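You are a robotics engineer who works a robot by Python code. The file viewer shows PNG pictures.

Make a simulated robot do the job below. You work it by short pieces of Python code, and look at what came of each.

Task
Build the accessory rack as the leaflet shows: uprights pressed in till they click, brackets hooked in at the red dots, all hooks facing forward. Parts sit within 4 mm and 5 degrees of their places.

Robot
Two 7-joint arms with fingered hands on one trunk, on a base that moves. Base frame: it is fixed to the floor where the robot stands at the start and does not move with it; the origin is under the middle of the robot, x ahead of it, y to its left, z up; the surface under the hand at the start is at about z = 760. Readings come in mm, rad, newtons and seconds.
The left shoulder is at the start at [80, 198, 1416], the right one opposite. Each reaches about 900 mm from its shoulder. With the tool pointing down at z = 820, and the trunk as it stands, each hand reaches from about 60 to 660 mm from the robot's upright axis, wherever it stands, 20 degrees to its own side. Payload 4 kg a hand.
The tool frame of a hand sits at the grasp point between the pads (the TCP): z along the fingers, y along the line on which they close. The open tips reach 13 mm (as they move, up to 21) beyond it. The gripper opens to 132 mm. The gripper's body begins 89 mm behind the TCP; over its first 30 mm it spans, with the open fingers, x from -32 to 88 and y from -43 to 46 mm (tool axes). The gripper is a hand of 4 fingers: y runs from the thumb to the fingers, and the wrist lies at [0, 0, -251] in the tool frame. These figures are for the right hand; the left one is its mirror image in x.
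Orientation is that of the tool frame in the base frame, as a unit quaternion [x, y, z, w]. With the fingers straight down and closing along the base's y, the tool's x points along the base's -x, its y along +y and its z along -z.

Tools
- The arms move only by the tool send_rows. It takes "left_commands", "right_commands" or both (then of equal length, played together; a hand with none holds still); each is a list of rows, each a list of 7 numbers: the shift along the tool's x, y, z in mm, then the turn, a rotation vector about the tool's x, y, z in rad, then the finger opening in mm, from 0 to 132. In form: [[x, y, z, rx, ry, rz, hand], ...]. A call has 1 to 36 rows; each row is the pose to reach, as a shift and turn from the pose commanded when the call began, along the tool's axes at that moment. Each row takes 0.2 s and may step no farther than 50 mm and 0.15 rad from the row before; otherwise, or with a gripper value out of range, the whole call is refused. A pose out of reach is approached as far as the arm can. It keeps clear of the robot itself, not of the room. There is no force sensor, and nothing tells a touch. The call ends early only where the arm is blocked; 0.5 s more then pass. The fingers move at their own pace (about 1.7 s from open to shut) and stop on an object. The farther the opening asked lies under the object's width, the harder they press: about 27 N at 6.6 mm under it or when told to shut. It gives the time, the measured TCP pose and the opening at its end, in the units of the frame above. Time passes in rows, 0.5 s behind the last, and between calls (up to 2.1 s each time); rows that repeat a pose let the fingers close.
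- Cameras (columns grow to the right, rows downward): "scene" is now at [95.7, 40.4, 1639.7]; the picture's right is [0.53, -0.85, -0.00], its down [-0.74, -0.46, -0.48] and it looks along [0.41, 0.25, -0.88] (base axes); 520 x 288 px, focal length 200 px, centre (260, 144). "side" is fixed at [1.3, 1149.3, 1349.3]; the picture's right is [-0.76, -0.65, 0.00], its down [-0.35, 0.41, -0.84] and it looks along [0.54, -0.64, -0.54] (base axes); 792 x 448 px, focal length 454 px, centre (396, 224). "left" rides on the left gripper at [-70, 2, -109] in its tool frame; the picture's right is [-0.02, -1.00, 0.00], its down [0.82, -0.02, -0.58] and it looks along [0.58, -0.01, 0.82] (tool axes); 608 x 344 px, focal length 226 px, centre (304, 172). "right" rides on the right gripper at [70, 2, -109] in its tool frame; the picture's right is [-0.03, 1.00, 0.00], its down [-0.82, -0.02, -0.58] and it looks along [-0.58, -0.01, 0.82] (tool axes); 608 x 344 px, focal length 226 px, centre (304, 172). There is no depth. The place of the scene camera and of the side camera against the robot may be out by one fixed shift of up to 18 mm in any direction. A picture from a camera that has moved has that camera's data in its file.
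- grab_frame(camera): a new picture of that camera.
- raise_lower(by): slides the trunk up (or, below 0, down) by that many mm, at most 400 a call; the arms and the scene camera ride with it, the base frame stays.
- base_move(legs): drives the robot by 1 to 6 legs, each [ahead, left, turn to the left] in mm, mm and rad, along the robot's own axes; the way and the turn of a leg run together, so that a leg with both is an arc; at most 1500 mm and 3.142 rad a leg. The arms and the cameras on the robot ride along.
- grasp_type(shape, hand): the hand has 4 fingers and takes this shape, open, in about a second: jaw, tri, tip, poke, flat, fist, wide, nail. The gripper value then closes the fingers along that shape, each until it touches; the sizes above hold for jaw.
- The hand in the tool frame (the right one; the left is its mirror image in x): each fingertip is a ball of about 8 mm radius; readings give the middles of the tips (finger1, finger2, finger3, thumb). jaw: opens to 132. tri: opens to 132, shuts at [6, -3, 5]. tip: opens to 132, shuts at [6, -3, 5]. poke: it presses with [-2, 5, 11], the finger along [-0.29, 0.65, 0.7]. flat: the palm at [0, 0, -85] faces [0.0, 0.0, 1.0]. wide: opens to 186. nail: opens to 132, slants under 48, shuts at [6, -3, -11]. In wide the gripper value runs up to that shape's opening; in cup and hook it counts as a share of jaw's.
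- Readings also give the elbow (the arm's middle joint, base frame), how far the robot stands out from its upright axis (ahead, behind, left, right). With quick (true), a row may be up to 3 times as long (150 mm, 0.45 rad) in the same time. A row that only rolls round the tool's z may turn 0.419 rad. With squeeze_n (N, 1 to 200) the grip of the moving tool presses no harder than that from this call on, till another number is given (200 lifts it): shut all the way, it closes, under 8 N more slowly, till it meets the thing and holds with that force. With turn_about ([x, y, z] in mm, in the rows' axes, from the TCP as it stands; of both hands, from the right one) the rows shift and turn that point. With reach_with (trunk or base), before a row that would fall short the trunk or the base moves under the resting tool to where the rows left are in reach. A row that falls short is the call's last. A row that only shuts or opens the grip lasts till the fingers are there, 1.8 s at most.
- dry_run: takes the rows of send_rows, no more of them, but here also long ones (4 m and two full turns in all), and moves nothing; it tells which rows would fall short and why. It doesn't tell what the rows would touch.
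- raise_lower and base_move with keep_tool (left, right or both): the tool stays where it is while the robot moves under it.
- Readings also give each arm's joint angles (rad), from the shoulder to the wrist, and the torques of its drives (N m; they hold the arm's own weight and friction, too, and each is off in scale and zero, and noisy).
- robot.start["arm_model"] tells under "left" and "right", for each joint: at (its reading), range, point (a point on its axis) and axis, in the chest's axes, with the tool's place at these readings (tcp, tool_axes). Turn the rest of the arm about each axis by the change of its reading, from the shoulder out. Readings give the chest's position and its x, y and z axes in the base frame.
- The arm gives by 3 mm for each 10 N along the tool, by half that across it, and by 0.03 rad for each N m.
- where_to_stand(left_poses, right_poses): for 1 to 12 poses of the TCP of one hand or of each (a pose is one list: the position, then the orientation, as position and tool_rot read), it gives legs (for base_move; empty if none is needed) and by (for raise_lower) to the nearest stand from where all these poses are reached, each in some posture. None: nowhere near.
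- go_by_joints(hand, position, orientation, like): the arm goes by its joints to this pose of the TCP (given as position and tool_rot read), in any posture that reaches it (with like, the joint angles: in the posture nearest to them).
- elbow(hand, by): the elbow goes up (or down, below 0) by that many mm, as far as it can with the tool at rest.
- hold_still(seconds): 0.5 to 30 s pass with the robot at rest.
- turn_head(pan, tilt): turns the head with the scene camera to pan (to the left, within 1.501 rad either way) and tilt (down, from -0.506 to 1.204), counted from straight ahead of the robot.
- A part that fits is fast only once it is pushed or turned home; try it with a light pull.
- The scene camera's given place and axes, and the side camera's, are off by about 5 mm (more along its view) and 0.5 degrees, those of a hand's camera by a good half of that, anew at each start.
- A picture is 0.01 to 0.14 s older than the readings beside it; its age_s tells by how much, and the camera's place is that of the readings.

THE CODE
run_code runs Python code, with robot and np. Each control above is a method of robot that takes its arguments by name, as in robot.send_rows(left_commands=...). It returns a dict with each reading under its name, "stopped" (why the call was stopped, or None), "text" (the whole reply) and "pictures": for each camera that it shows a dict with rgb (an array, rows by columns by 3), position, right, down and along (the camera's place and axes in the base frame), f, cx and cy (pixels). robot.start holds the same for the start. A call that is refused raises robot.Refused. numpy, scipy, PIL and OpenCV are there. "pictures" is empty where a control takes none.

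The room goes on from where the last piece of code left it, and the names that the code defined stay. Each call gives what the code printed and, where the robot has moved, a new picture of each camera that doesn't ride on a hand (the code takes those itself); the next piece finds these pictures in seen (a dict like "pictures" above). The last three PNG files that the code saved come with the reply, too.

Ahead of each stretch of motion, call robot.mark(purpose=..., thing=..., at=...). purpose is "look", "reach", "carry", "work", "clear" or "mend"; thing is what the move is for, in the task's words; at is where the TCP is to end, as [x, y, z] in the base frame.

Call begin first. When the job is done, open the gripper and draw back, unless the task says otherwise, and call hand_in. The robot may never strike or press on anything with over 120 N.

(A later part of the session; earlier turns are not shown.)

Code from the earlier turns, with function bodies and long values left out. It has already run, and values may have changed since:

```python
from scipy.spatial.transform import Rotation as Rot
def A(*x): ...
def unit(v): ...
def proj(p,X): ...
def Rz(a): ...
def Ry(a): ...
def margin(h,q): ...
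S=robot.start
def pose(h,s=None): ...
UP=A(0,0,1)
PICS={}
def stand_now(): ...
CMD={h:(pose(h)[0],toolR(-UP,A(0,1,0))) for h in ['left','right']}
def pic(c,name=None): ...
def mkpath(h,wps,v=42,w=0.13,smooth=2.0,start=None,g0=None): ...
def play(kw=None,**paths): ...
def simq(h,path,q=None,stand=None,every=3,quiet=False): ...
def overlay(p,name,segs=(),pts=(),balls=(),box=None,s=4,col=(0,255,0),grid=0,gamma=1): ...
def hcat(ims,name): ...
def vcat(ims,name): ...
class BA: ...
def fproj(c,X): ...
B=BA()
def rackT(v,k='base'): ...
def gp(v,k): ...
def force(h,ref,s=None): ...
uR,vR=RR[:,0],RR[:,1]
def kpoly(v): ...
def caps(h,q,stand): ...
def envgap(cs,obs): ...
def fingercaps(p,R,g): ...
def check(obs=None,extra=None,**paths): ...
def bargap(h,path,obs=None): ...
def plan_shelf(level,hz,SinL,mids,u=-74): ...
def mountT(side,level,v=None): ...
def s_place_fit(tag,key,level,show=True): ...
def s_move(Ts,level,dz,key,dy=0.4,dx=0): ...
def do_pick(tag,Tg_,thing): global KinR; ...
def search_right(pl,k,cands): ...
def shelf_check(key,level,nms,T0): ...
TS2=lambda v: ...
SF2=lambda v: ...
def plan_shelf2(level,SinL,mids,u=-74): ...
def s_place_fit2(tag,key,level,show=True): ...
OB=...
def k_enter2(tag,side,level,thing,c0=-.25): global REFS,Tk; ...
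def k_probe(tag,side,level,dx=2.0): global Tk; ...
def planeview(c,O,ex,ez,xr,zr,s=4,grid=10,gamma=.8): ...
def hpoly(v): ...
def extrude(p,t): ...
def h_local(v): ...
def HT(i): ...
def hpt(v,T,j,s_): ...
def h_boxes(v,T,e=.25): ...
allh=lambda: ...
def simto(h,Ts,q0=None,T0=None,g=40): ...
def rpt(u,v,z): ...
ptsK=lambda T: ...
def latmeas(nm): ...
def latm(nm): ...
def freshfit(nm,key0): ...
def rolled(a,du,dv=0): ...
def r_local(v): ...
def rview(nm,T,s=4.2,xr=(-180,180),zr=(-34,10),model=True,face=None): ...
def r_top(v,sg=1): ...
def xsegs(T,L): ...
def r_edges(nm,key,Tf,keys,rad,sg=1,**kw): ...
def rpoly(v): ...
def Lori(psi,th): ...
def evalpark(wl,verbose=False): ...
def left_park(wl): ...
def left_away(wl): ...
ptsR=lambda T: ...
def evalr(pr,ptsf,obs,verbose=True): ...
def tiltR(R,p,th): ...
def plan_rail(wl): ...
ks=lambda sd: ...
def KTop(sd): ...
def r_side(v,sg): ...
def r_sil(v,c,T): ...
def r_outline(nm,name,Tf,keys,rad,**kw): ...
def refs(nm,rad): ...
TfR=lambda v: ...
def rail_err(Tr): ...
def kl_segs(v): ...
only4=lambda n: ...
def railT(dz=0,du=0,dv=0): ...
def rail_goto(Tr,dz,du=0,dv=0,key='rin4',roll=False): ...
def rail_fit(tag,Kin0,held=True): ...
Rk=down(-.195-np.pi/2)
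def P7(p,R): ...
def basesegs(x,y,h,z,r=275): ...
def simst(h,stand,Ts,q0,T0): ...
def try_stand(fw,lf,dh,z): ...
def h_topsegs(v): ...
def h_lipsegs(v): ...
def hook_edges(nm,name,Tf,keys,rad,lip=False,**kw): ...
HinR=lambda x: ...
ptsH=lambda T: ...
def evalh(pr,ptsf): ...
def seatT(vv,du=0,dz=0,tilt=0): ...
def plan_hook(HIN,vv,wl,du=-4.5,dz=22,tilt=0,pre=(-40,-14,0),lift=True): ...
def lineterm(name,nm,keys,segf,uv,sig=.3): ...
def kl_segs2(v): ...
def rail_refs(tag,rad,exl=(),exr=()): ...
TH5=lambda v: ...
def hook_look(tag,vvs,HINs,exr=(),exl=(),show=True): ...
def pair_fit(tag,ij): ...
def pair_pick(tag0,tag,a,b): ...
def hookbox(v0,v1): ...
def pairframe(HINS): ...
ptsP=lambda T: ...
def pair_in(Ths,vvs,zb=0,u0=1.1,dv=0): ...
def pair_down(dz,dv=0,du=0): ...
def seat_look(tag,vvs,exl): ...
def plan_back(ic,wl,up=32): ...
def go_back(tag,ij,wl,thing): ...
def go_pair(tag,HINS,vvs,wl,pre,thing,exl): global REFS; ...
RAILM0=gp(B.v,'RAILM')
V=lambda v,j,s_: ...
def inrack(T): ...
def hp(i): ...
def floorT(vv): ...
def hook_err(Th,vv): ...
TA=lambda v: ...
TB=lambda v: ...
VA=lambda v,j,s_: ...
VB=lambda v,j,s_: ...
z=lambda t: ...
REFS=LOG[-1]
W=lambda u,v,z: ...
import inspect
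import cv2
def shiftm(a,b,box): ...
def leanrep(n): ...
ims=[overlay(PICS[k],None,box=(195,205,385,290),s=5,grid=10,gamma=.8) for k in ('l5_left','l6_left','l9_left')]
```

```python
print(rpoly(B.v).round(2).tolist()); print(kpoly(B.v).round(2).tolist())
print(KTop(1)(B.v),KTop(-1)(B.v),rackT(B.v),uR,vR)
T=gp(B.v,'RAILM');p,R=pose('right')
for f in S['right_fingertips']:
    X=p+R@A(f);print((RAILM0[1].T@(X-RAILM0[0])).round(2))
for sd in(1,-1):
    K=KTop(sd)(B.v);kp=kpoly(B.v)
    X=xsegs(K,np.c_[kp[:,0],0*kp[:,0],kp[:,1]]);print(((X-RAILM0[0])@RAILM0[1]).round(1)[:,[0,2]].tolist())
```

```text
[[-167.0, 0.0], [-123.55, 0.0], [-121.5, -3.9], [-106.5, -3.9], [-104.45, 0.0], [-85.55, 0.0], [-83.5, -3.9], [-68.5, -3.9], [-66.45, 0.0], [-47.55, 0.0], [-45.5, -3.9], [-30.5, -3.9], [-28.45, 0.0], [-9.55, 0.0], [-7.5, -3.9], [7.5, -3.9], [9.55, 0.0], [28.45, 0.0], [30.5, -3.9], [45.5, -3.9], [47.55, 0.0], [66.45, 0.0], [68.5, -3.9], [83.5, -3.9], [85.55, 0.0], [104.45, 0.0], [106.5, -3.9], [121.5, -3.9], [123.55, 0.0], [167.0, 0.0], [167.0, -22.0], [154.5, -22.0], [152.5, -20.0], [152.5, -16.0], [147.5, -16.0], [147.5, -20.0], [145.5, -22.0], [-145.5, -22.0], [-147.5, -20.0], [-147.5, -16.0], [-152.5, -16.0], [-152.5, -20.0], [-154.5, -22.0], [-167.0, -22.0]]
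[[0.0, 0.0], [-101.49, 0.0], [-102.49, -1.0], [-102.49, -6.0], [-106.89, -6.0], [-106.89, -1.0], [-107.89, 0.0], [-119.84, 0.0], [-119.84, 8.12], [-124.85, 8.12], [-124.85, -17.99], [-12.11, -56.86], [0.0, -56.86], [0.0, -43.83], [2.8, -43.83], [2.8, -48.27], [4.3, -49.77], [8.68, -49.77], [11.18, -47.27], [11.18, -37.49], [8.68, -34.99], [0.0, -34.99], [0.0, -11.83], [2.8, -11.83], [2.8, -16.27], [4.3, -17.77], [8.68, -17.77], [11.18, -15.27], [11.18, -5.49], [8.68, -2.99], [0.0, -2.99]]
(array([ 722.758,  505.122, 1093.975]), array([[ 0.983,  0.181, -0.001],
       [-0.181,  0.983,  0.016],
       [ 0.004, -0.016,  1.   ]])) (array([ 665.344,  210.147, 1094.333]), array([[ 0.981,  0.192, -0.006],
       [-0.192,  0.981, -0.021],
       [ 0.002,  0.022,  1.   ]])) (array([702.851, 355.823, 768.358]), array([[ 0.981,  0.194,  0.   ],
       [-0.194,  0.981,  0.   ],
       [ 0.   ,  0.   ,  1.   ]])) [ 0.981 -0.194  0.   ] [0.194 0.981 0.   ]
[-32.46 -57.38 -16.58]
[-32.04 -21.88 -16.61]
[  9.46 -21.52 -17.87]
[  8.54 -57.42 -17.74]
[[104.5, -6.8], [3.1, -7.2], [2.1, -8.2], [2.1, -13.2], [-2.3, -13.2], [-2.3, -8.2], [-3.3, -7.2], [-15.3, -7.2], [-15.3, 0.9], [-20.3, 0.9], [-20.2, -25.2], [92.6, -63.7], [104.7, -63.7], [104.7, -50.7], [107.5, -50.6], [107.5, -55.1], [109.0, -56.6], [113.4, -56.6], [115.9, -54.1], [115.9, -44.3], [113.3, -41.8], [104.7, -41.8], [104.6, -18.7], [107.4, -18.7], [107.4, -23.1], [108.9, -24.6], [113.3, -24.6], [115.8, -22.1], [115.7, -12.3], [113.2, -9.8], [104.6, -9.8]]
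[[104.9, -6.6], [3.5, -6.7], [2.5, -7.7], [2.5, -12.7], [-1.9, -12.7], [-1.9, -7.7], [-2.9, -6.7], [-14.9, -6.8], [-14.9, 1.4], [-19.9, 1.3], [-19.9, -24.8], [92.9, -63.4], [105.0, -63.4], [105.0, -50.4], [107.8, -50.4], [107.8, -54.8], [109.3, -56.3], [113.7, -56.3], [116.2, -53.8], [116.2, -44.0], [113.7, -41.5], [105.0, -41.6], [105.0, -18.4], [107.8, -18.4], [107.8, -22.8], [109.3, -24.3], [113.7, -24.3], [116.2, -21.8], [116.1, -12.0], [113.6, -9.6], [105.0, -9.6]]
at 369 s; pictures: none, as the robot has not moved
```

```python
cam=B.cam('l5_left') if 'd_l5_left' in B.v else PICS['l5_left']
def hp(vv,u,z,du=0,th=0,dz=0):
    c=A(0,0,-10.);X=A(u,vv,z-1.4);X=c+Ry(th)@(X-c)+A(du,0,dz);return RAILM0[0]+RAILM0[1]@X
pts=[(114,-22,-41),(76,-22,-41),(114,-3,-3)]
F=lambda **k:np.concatenate([fproj(cam,hp(*p,**k)[None])[0] for p in pts])
print(F().round(1))
J=np.c_[F(du=1)-F(),F(th=-np.radians(1))-F(),F(dz=1)-F()];print(J.round(2))
for n in('l5_left','l7_left','l8_left','l9_left'):
    p=PICS[n];ref=PICS['l6_left'];fix=shiftm(ref,p,(342,215,385,285))
    d=np.concatenate([(shiftm(ref,p,bx)-fix) for bx in[(311,221,337,243),(289,222,311,243),(320,260,337,273)]])
    x=np.linalg.lstsq(J[:,:2],d,rcond=None)[0];print(n,x.round(2),(J[:,:2]@x-d).round(2), np.linalg.lstsq(J,d,rcond=None)[0].round(2))
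hcat([overlay(PICS[k],None,s=6,gamma=.8,box=(240,0,340,170)) for k in('l6_right','l8_right','l9_right')],'c2.png')
print([k for k in PICS if k.endswith('_left')][-30:])
```

```text
[317.6 231.9 294.1 233.2 328.3 266.9]
[[ 0.55  0.31  0.01]
 [ 0.06 -0.31  0.9 ]
 [ 0.56  0.33 -0.02]
 [ 0.05 -0.28  0.82]
 [ 0.52 -0.05  0.02]
 [-0.04 -0.05  0.94]]
l5_left [-0.22  2.18] [ 0.01  0.07  0.05  0.01 -0.07 -0.02] [-0.19  2.1  -0.04]
l7_left [-0.37  1.33] [ 0.05  0.22  0.06 -0.09 -0.13  0.04] [-0.28  1.07 -0.13]
l8_left [-0.46  1.57] [ 0.05  0.14  0.05 -0.01 -0.13 -0.01] [-0.39  1.38 -0.09]
l9_left [-0.93  2.04] [-0.01  0.01  0.02  0.01 -0.01  0.  ] [-0.92  2.02 -0.01]
['r3_left', 'r4_left', 'r5_left', 'r6_left', 'r7_left', 'r8_left', 'h0_left', 'h1_left', 'h5_left', 'h6_left', 'h7_left', 'h8_left', 'i1_left', 'i3_left', 'i4_left', 'i5_left', 'j1_left', 'j3_left', 'j4_left', 'j5_left', 'j5b_left', 'l1_left', 'l3_left', 'l3b_left', 'l4_left', 'l5_left', 'l6_left', 'l7_left', 'l8_left', 'l9_left']
at 369 s; pictures: c2.png
```

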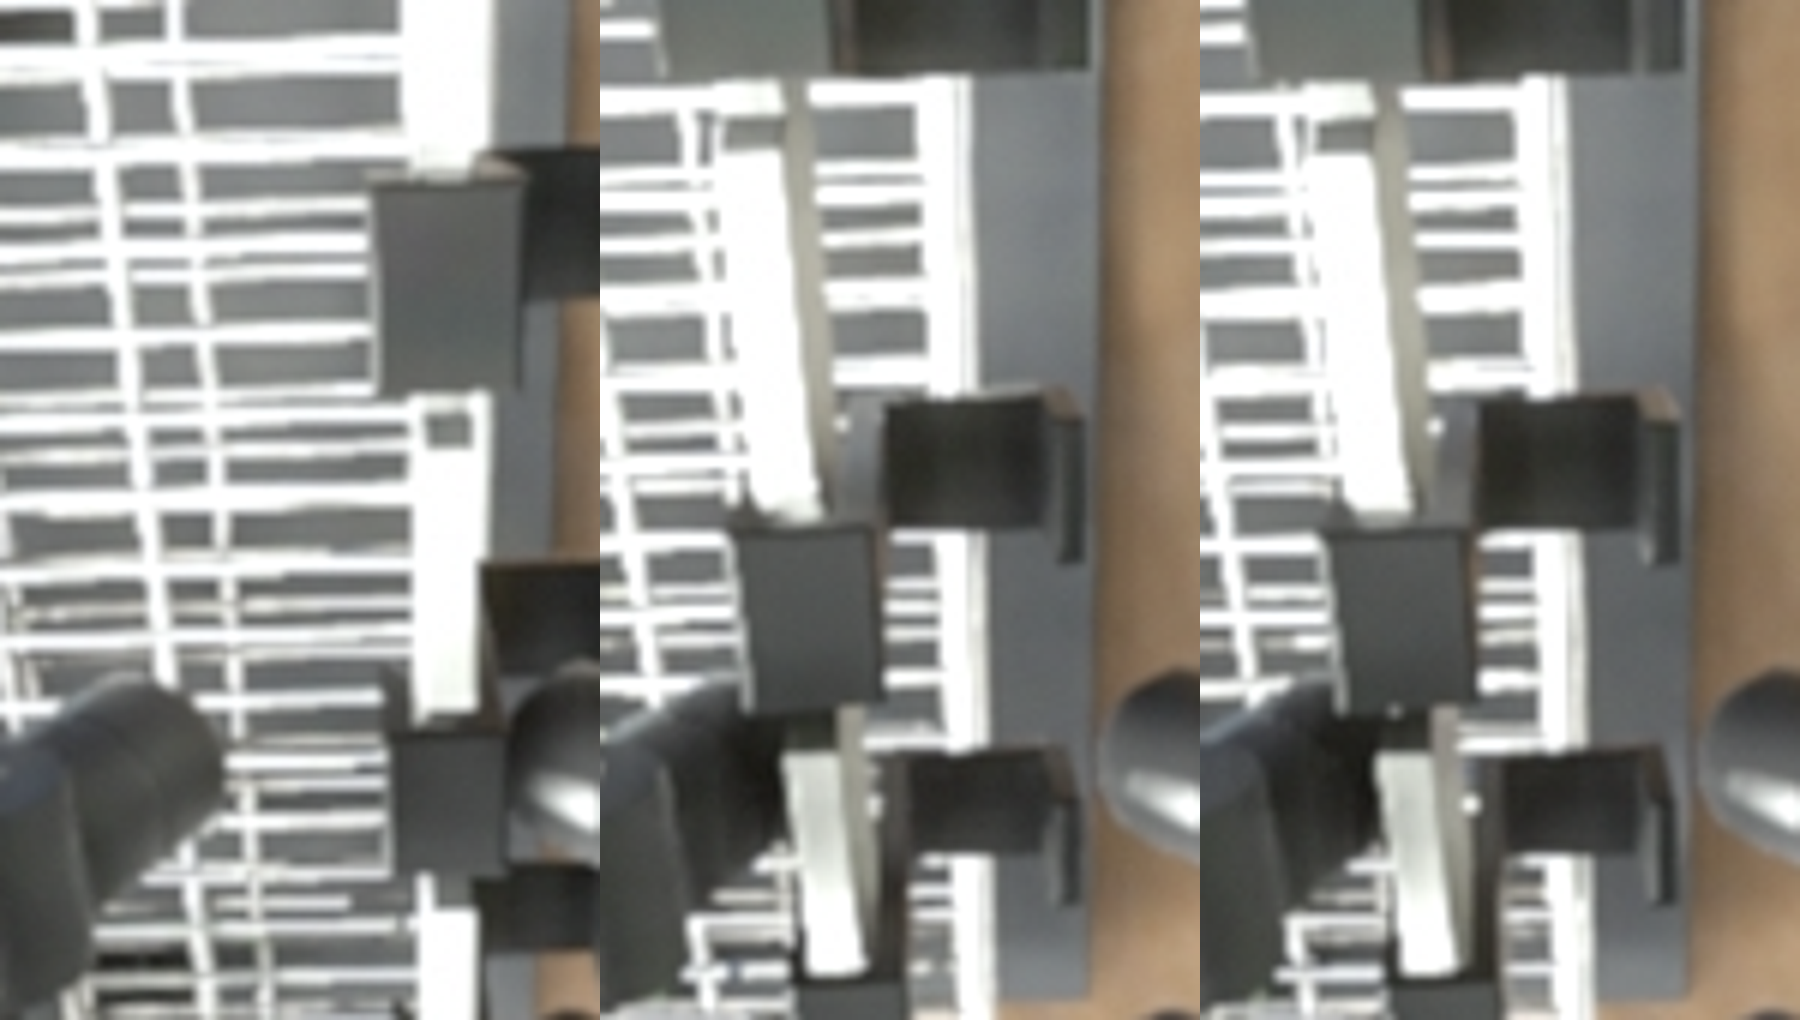

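```python
ns=['h8_left','i1_left','i3_left','i4_left','i5_left','j1_left','j3_left','j4_left','j5_left','j5b_left','l1_left','l3_left','l4_left','l5_left','l6_left','l8_left','l9_left']
for n in ns:
    p=PICS[n];ref=PICS['l6_left'];fix=shiftm(ref,p,(342,215,385,285))
    d=np.concatenate([(shiftm(ref,p,bx)-fix) for bx in[(311,221,337,243),(289,222,311,243),(320,260,337,273)]])
    x=np.linalg.lstsq(J[:,:2],d,rcond=None)[0];print(n,fix.round(2),x.round(2),np.abs(J[:,:2]@x-d).max().round(2), np.linalg.lstsq(J,d,rcond=None)[0].round(2))
ims=[overlay(PICS[k],None,box=(270,215,385,285),s=7,grid=10,gamma=.8) for k in ('i1_left','j1_left','l5_left','l6_left')]
vcat([hcat(ims[:2],None),hcat(ims[2:],None)],'c1.png')
```

```text
h8_left [ 0.02 -0.05] [-3.09  6.03] 4.89 [-4.73 10.52  2.2 ]
i1_left [0. 0.] [-80.24 206.24] 57.92 [-54.31 135.34 -34.72]
i3_left [-0.01  0.08] [-12.71  39.78] 54.42 [ 21.93 -54.91 -46.36]
i4_left [ 0.02 -0.37] [-27.42  73.47] 16.86 [-14.87  39.16 -16.8 ]
i5_left [-0.02  0.05] [ 0.2  -0.12] 0.28 [ 0.42 -0.72 -0.29]
j1_left [0. 0.] [0.05 0.2 ] 0.1 [0.04 0.23 0.02]
j3_left [-0.07  0.07] [-0.05  0.18] 0.08 [-0.08  0.27  0.04]
j4_left [0.1 0. ] [ 0.05 -0.42] 0.11 [-0.02 -0.21  0.1 ]
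j5_left [ 0.01 -0.  ] [-0.14  2.3 ] 0.19 [-0.08  2.12 -0.09]
j5b_left [0. 0.] [-0.16  2.37] 0.22 [-0.15  2.34 -0.01]
l1_left [ 0.13 -0.08] [-0.13  2.11] 0.23 [ 0.06  1.6  -0.25]
l3_left [-0.    0.07] [-0.43  2.67] 0.15 [-0.36  2.48 -0.09]
l4_left [0. 0.] [-0.04  1.98] 0.11 [-0.02  1.92 -0.03]
l5_left [0.03 0.05] [-0.22  2.18] 0.07 [-0.19  2.1  -0.04]
l6_left [0. 0.] [0. 0.] 0.0 [0. 0. 0.]
l8_left [0.06 0.02] [-0.46  1.57] 0.14 [-0.39  1.38 -0.09]
l9_left [-0.07 -0.  ] [-0.93  2.04] 0.02 [-0.92  2.02 -0.01]
at 369 s; pictures: c1.png
```

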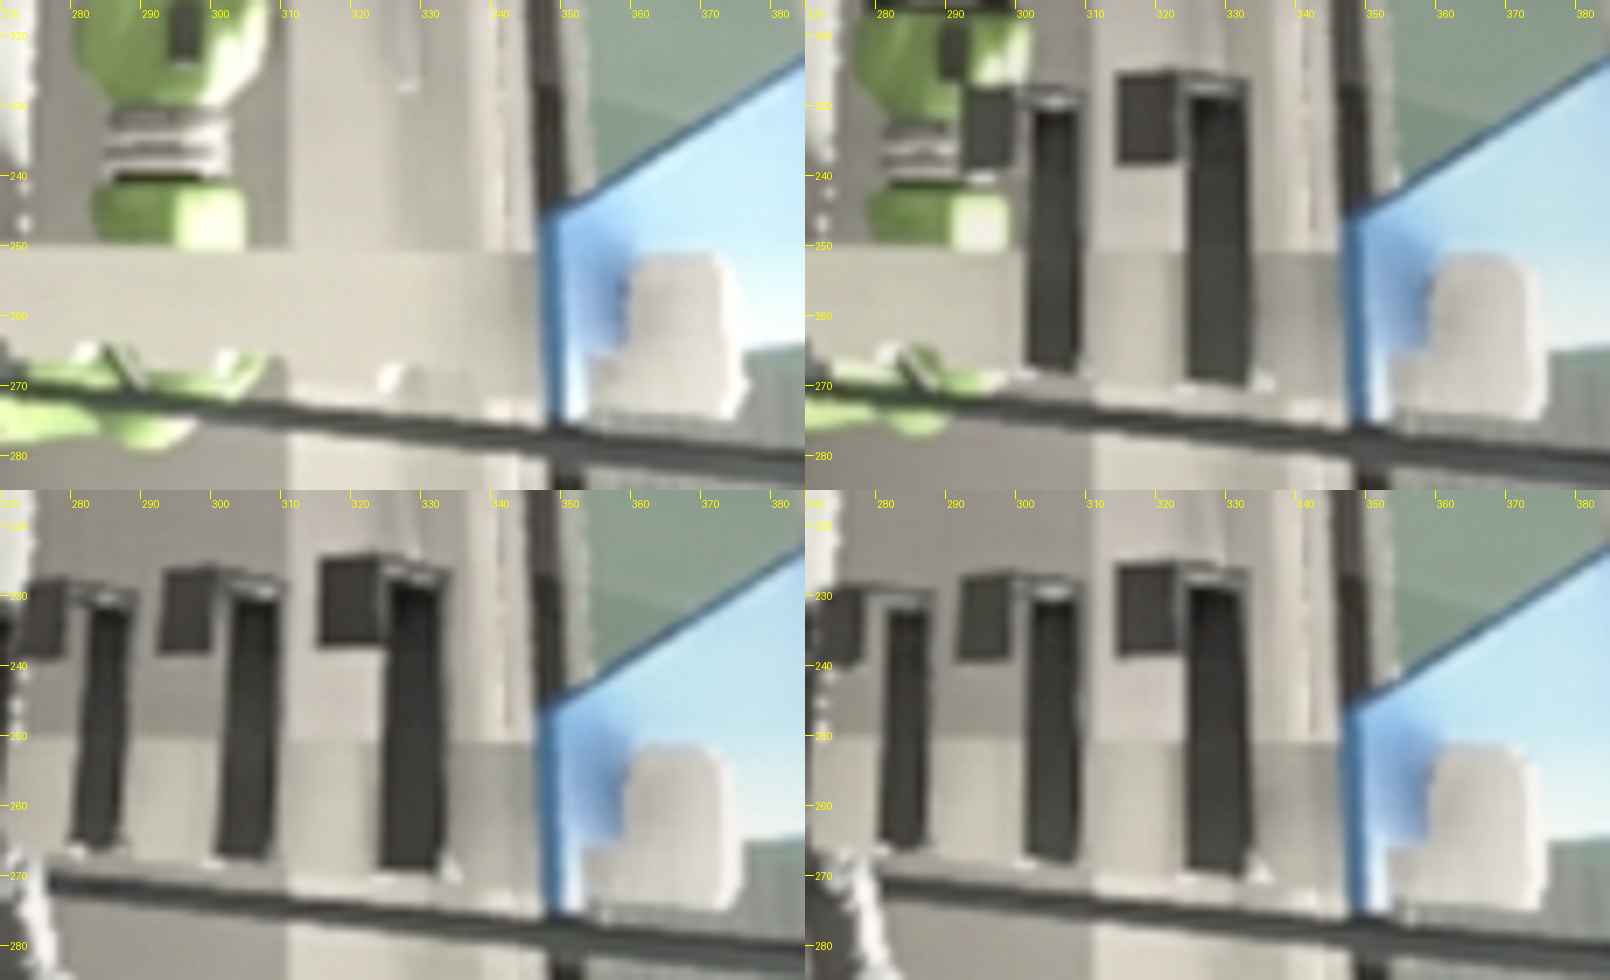

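```python
pA=A(482,195,1135);pB=A(560,60,1080)
wps=[dict(p=W(-11,18.5,-7)[0],v=9),dict(p=W(-9,18.5,10)[0],v=14),dict(p=W(-10,16,40)[0],v=22),
     dict(p=A(530,270,1145),R=tiltR(Rk,A(530,270,1145),.12),g=50,v=38),
     dict(p=pA,R=tiltR(Rk,pA,.17),g=80),dict(p=pB,R=tiltR(Rk,pB,.12),g=100)]
pR=mkpath('right',wps,smooth=1.5)
print(len(pR))
for x in pR:
    d=RAILM0[1].T@(x[0]-RAILM0[0]);print(d.round(1),round(x[2]),round(envgap(fingercaps(*x),OB[:-3]),1))
o=check(OB,right=pR);print(o['ok'])
print(pose('left'),S['left_joint angles'])
```

```text
14
[ -9.7 -38.9 -11.9] 24 -0.9
[ -3.9 -38.9  -7.5] 24 4.9
[ -1.9 -39.2   5.1] 24 5.7
[ -2.1 -40.7  23.3] 24 14.1
[ -9.3 -55.4  36.3] 29 22.8
[-25.  -87.4  40.9] 40 24.9
[ -40.3 -120.3   42.5] 51 26.2
[ -54.9 -156.1   39.4] 64 25.4
[ -64.8 -193.5   33.5] 77 26.9
[ -50.6 -224.    22.6] 84 35.1
[ -26.  -252.3    9.4] 89 63.0
[  -1.3 -280.5   -3.9] 94 98.7
[  22.2 -307.5  -16.5] 98 117.5
[  30.4 -316.9  -20.9] 100 125.1
{'arms': (95, 8), 'right': {'col': 83, 'env': 60, 'fing': (-1, 0), 'm': 0.03, 'q6': 2.55, 'q': [-0.57, -1.1, 1.42, 1.79, 2.06, 2.63, -0.07]}}
dry 14 rows: every row is in reach
True
(array([ 491.4,  606.6, 1030.4]), array([[ 0.473, -0.812,  0.341],
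       [-0.662, -0.583, -0.471],
       [ 0.581, -0.003, -0.814]])) [1.091, -0.012, 1.222, 0.485, 1.84, -2.882, -2.377]
at 369 s; pictures: scene, side
```

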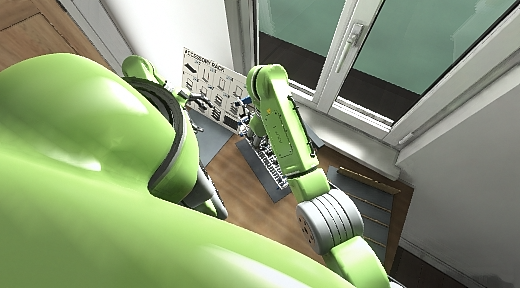

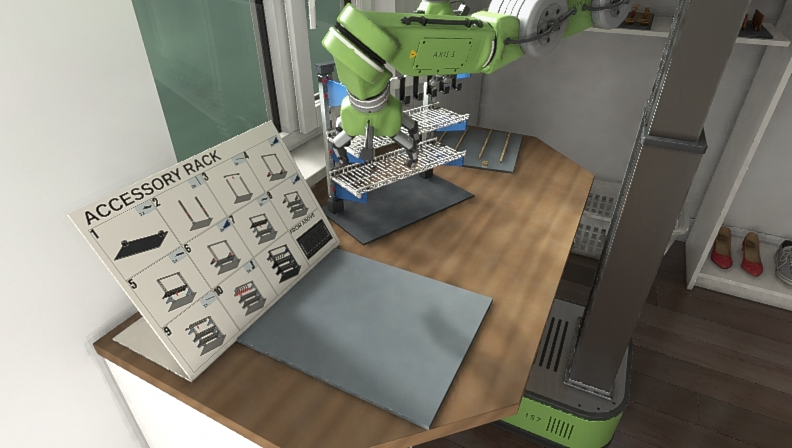

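```python
up=[dict(p=W(-11,18.5,-7)[0],v=9),dict(p=W(-9,18.5,10)[0],v=14),dict(p=W(-10,16,42)[0],R=tiltR(Rk,W(-10,16,42)[0],.05),g=30,v=22)]
def route(pts): return [dict(p=A(*p[:3]),R=tiltR(Rk,A(*p[:3]),p[3]),g=p[4]) for p in pts]
for nm,pts in dict(a=[(566,190,1145,.25,70),(640,50,1080,.2,100)],b=[(515,265,1135,.22,55),(482,195,1105,.2,80),(540,50,1030,.12,100)],c=[(530,240,1142,.28,60),(520,120,1110,.28,90),(560,30,1050,.15,100)]).items():
    pR=mkpath('right',up+route(pts),smooth=1.5)
    print(nm,len(pR),[round(envgap(fingercaps(*x),OB[:-3])) for x in pR]);o=check(OB,right=pR)
```

```text
a 13 [-1, 5, 6, 17, 29, 24, 23, 29, 30, 49, 82, 113, 125]
{'arms': (119, 0), 'right': {'col': 65, 'env': 60, 'fing': (-1, 0), 'm': 0.18, 'q6': 2.44, 'q': [-0.35, -0.98, 1.46, 1.62, 2.21, 2.44, -0.14]}}
dry 13 rows: every row is in reach
b 14 [-1, 5, 6, 17, 22, 19, 14, 9, 12, 35, 69, 108, 133, 142]
{'arms': (99, 7), 'right': {'col': 85, 'env': 60, 'fing': (-1, 0), 'm': 0.21, 'q6': 2.35, 'q': [-0.6, -1.12, 1.22, 1.87, 2.27, 2.35, 0.17]}}
dry 14 rows: every row is in reach
c 14 [-1, 5, 6, 16, 25, 24, 22, 25, 31, 62, 96, 123, 146, 155]
{'arms': (119, 0), 'right': {'col': 76, 'env': 60, 'fing': (-1, 0), 'm': 0.22, 'q6': 2.42, 'q': [-0.48, -1.12, 1.22, 1.94, 2.22, 2.42, -0.01]}}
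dry 14 rows: every row is in reach
at 369 s; pictures: scene, side
```

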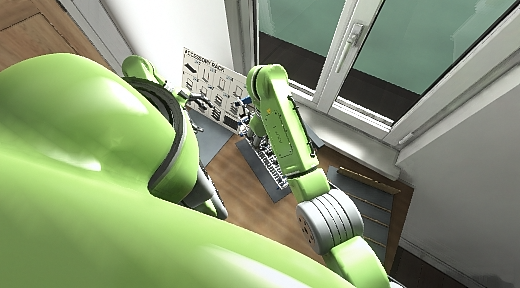

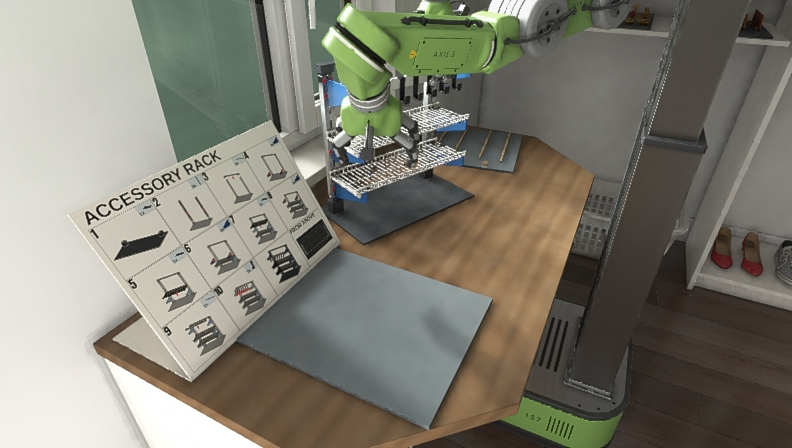

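```python
pR=mkpath('right',up+route([(530,240,1142,.28,60),(520,120,1110,.28,90),(560,30,1050,.15,100)]),smooth=1.5)
robot.mark(purpose='clear',thing='hook rail',at=pR[-1][0].tolist())
r=play(right=pR[:6]);print(r['stopped'],force('right',REFS))
a=pic('left','m1_left');b=pic('right','m1_right')
def lean(n):
    p=PICS[n];ref=PICS['j1_left'];fix=shiftm(ref,p,(342,215,385,285))
    d=np.concatenate([(shiftm(ref,p,bx)-fix) for bx in[(311,221,337,243),(296,222,311,243),(320,260,337,273)]])
    x=np.linalg.lstsq(J[:,:2],d,rcond=None)[0];print(n,fix.round(2),x.round(2),np.abs(J[:,:2]@x-d).max().round(2))
lean('m1_left');lean('l5_left');lean('l6_left')
overlay(a,'c1.png',box=(195,195,415,295),s=8,grid=10,gamma=.8)
overlay(b,'c2.png',s=2.5,gamma=.85)
```

```text
None [ 1.3  8.2 -0.7]
m1_left [ 0.44 -0.42] [-0.55  1.74] 0.43
l5_left [-0.02  0.05] [-0.73  2.33] 0.45
l6_left [-0.07 -0.04] [ 0.11 -0.31] 0.11
at 371 s; pictures: scene, side, c1.png, c2.png
```

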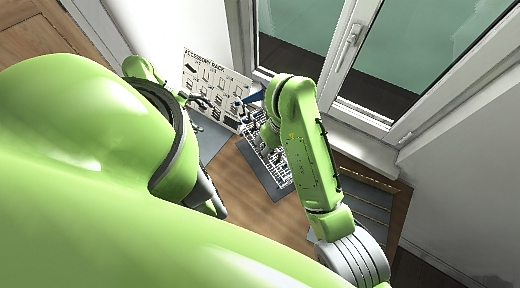

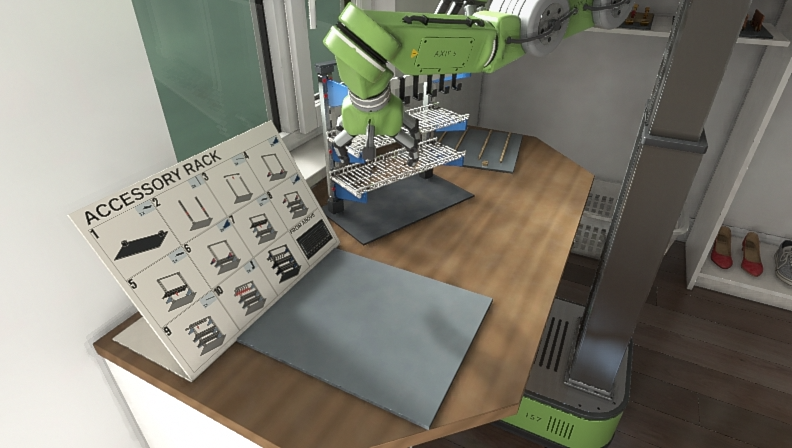

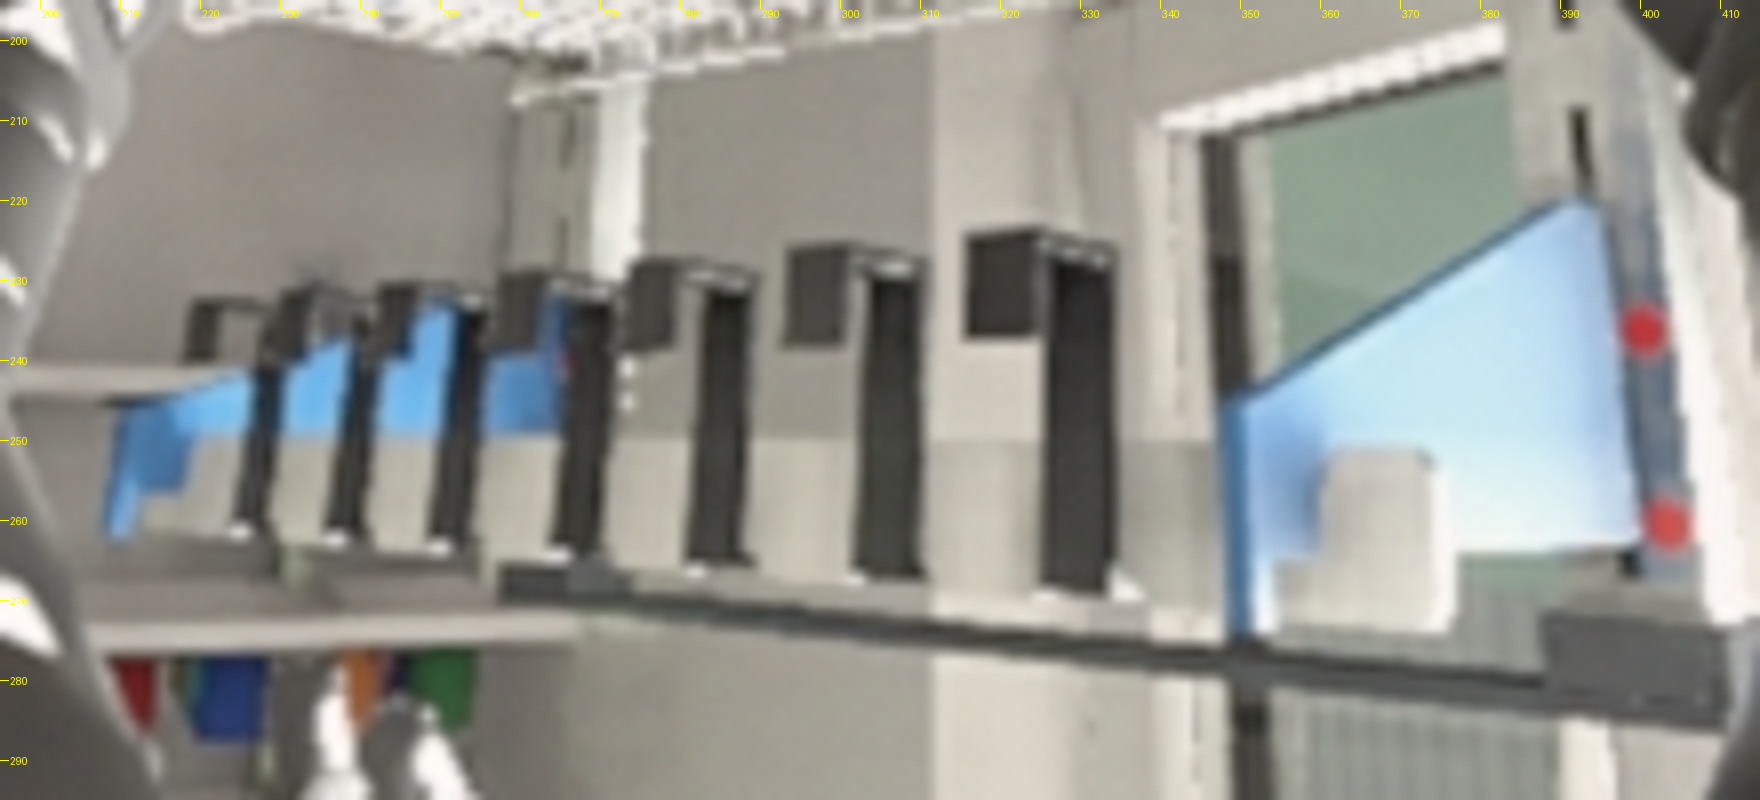

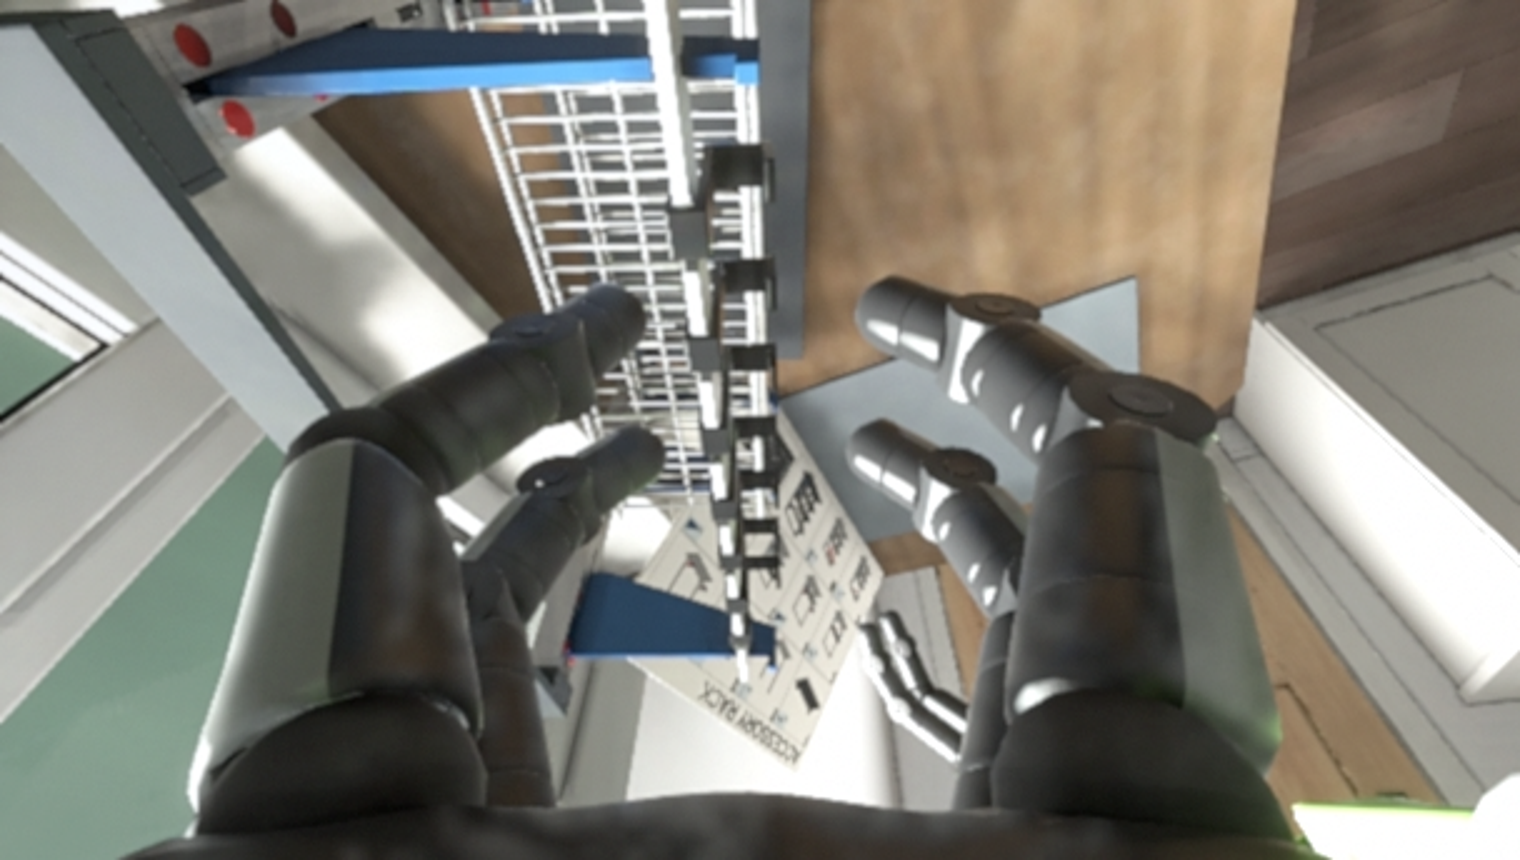

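```python
pl,Rl=CMD['left']
for tgt,yaw in[((320,600,1030),.35),((290,600,1010),.45),((330,560,1030),.3)]:
    pL=mkpath('left',[dict(p=A(*tgt),R=Rz(yaw)@Rl,g=100,n=7)],smooth=1.5)
    print(tgt,len(pL),len(pR[6:]));o=check(OB,left=pL,right=pR[6:])
    q=simq('left',pL,quiet=True)[-1][0];cs=caps('left',q,stand_now())[0]
    print([(proj(seen['side'],np.array([a_,b_])).round().tolist(),round(r_)) for a_,b_,r_ in cs])
```

```text
(320, 600, 1030) 9 8
{'arms': (124, 0), 'left': {'col': 54, 'env': 159, 'fing': (101, 0), 'm': 0.03, 'q6': 2.83, 'q': [1.55, -0.29, 1.58, 0.33, 1.73, -2.83, -2.57]}, 'right': {'col': 76, 'env': 109, 'fing': (22, 0), 'm': 0.29, 'q6': 2.43, 'q': [-0.48, -1.12, 1.23, 1.94, 2.21, 2.43, -0.01]}}
dry 9 rows: every row is in reach
[([[606.0, -14.0], [590.0, 6.0]], 62), ([[590.0, 6.0], [542.0, 63.0]], 52), ([[542.0, 63.0], [512.0, 111.0]], 45), ([[512.0, 111.0], [495.0, 137.0]], 42), ([[497.0, 135.0], [511.0, 186.0]], 20)]
(290, 600, 1010) 9 8
{'arms': (124, 0), 'left': {'col': 54, 'env': 160, 'fing': (102, 0), 'm': 0.03, 'q6': 2.83, 'q': [1.64, -0.28, 1.45, 0.46, 1.74, -2.83, -2.56]}, 'right': {'col': 76, 'env': 109, 'fing': (22, 0), 'm': 0.29, 'q6': 2.43, 'q': [-0.48, -1.12, 1.23, 1.94, 2.21, 2.43, -0.01]}}
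dry 9 rows: every row is in reach
[([[603.0, -14.0], [595.0, 21.0]], 62), ([[595.0, 21.0], [579.0, 87.0]], 52), ([[579.0, 87.0], [539.0, 132.0]], 45), ([[539.0, 132.0], [518.0, 156.0]], 42), ([[520.0, 154.0], [539.0, 206.0]], 20)]
(330, 560, 1030) 9 8
{'arms': (124, 0), 'left': {'col': 48, 'env': 158, 'fing': (99, 0), 'm': 0.03, 'q6': 2.83, 'q': [1.53, -0.49, 1.63, 0.5, 1.73, -2.83, -2.59]}, 'right': {'col': 76, 'env': 109, 'fing': (22, 0), 'm': 0.29, 'q6': 2.43, 'q': [-0.48, -1.12, 1.23, 1.94, 2.21, 2.43, -0.01]}}
dry 9 rows: left hand would fall short: row 7, 8, 9 (row 7: joint 3, 6 at its end (1 is at the shoulder); short by 12.0 mm and 0.017 rad; no clear posture reaches the last pose from here; it does with the base -71.0 mm ahead and 71.0 to the left; it does with the tool turned by [0.175, -0.122, 0.157] rad about the base axes; with reach_with the robot looks for a place from which the rows are in reach)
[([[611.0, -24.0], [590.0, 12.0]], 62), ([[590.0, 12.0], [540.0, 65.0]], 52), ([[540.0, 65.0], [513.0, 110.0]], 45), ([[513.0, 110.0], [498.0, 134.0]], 42), ([[499.0, 132.0], [511.0, 181.0]], 20)]
at 371 s; pictures: scene, side
```

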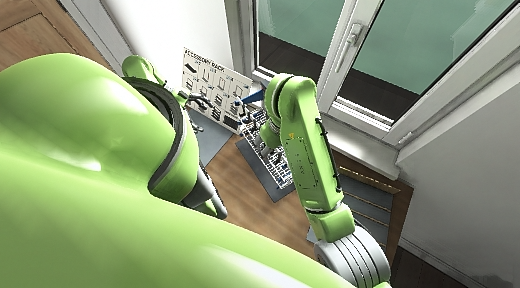

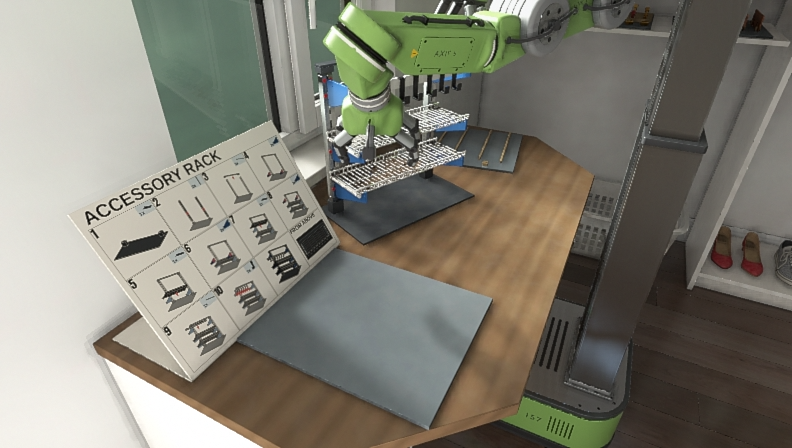

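```python
SL=A(296,263,1425)
for tgt,yaw,th in[((310,620,1020),.4,.3),((310,620,1020),.7,.3),((310,620,1020),.7,0),((310,620,1020),.4,.5)]:
    d=unit((A(*tgt)-SL)*A(1,1,0));Rt=Rot.from_rotvec(np.cross(d,UP)*th).as_matrix()@Rz(yaw)@Rl
    pL=mkpath('left',[dict(p=A(*tgt),R=Rt,g=100,n=6.4)],smooth=1.5)
    print(tgt,yaw,th,len(pL));o=check(OB,left=pL,right=pR[6:])
    Q=[x[0] for x in simq('left',pL,quiet=True)];print([round(float(margin('left',q).min()),2) for q in Q]);cs=caps('left',Q[-1],stand_now())[0]
    print([proj(seen['side'],np.array([b_])).round().tolist() for a_,b_,r_ in cs])
```

```text
(310, 620, 1020) 0.4 0.3 8
{'arms': (124, 0), 'left': {'col': 51, 'env': 161, 'fing': (103, 0), 'm': 0.03, 'q6': 2.71, 'q': [1.62, -0.39, 1.2, 1.05, 1.7, -2.71, -2.71]}, 'right': {'col': 76, 'env': 109, 'fing': (22, 0), 'm': 0.29, 'q6': 2.43, 'q': [-0.48, -1.12, 1.23, 1.94, 2.21, 2.43, -0.01]}}
dry 8 rows: every row is in reach
[0.03, 0.04, 0.05, 0.07, 0.09, 0.12, 0.14, 0.15]
[[[587.0, 50.0]], [[577.0, 56.0]], [[533.0, 110.0]], [[508.0, 140.0]], [[523.0, 185.0]]]
(310, 620, 1020) 0.7 0.3 8
{'arms': (124, 1), 'left': {'col': 51, 'env': 162, 'fing': (104, 0), 'm': 0.03, 'q6': 2.48, 'q': [1.69, -0.48, 1.14, 1.21, 1.63, -2.48, -2.67]}, 'right': {'col': 76, 'env': 109, 'fing': (22, 0), 'm': 0.29, 'q6': 2.43, 'q': [-0.48, -1.12, 1.23, 1.94, 2.21, 2.43, -0.01]}}
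dry 8 rows: every row is in reach
[0.03, 0.07, 0.12, 0.17, 0.23, 0.29, 0.21, 0.17]
[[[589.0, 56.0]], [[603.0, 63.0]], [[550.0, 113.0]], [[519.0, 141.0]], [[544.0, 187.0]]]
(310, 620, 1020) 0.7 0 8
{'arms': (124, 0), 'left': {'col': 54, 'env': 162, 'fing': (104, 0), 'm': 0.03, 'q6': 2.71, 'q': [1.63, -0.34, 1.35, 0.72, 1.73, -2.71, -2.37]}, 'right': {'col': 76, 'env': 109, 'fing': (22, 0), 'm': 0.29, 'q6': 2.43, 'q': [-0.48, -1.12, 1.23, 1.94, 2.21, 2.43, -0.01]}}
dry 8 rows: every row is in reach
[0.03, 0.05, 0.06, 0.08, 0.1, 0.12, 0.15, 0.15]
[[[591.0, 35.0]], [[579.0, 73.0]], [[533.0, 121.0]], [[508.0, 147.0]], [[537.0, 195.0]]]
(310, 620, 1020) 0.4 0.5 8
{'arms': (123, 1), 'left': {'col': 48, 'env': 161, 'fing': (103, 0), 'm': 0.03, 'q6': 2.52, 'q': [1.66, -0.45, 1.01, 1.38, 1.6, -2.52, -2.94]}, 'right': {'col': 76, 'env': 109, 'fing': (22, 0), 'm': 0.29, 'q6': 2.43, 'q': [-0.48, -1.12, 1.23, 1.94, 2.21, 2.43, -0.01]}}
dry 8 rows: every row is in reach
[0.03, 0.06, 0.09, 0.14, 0.19, 0.2, 0.1, 0.06]
[[[586.0, 63.0]], [[593.0, 52.0]], [[544.0, 106.0]], [[516.0, 137.0]], [[529.0, 176.0]]]
at 371 s; pictures: scene, side
```

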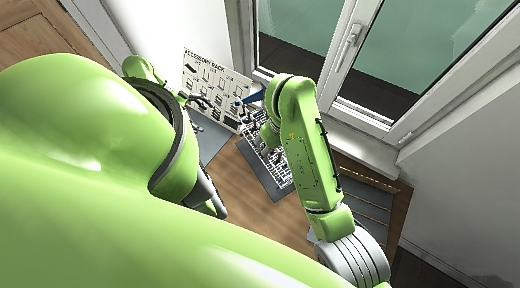

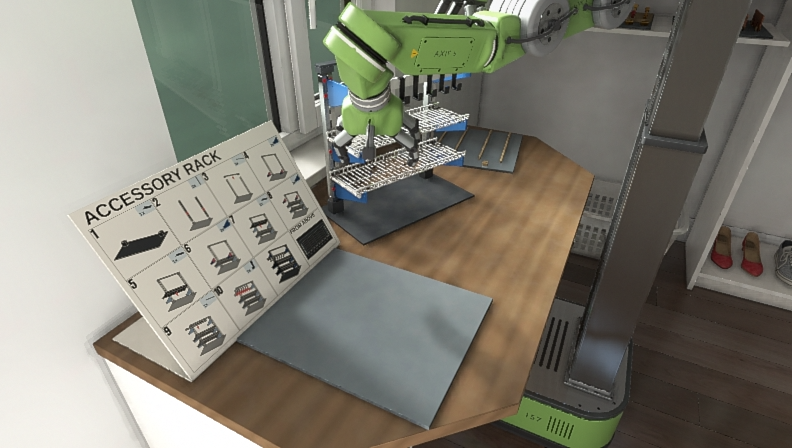

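```python
tgt=A(315,620,1020);d=unit((tgt-SL)*A(1,1,0));Rt=Rot.from_rotvec(np.cross(d,UP)*.15).as_matrix()@Rz(.65)@Rl
pL=mkpath('left',[dict(p=tgt,R=Rt,g=100,n=6.4)],smooth=1.5)
o=check(OB,left=pL,right=pR[6:]);assert o['ok'] and o['left']['col']>45
robot.mark(purpose='clear',thing='accessory rack',at=pR[-1][0].tolist())
r=play(left=pL,right=pR[6:]);print(r['stopped'],pose('left')[0],pose('right')[0],S['left_gripper_width'],S['right_gripper_width'])
s_=pic('side','z_side');a=pic('left','z_left');b=pic('right','z_right');c=pic('scene','z_scene')
overlay(s_,'c1.png',box=(290,40,510,260),s=6,gamma=.8)
overlay(b,'c2.png',s=2.5,gamma=.85)
overlay(a,'c3.png',s=2.5,gamma=.85)
```

```text
{'arms': (124, 0), 'left': {'col': 52, 'env': 161, 'fing': (104, 0), 'm': 0.03, 'q6': 2.63, 'q': [1.64, -0.41, 1.26, 0.95, 1.7, -2.63, -2.51]}, 'right': {'col': 76, 'env': 109, 'fing': (22, 0), 'm': 0.29, 'q6': 2.43, 'q': [-0.48, -1.12, 1.23, 1.94, 2.21, 2.43, -0.01]}}
dry 8 rows: every row is in reach
None [ 312.9  619.6 1019.2] [ 558.    28.2 1050.9] 98.7 99.7
at 374 s; pictures: scene, side, c1.png, c2.png, c3.png
```

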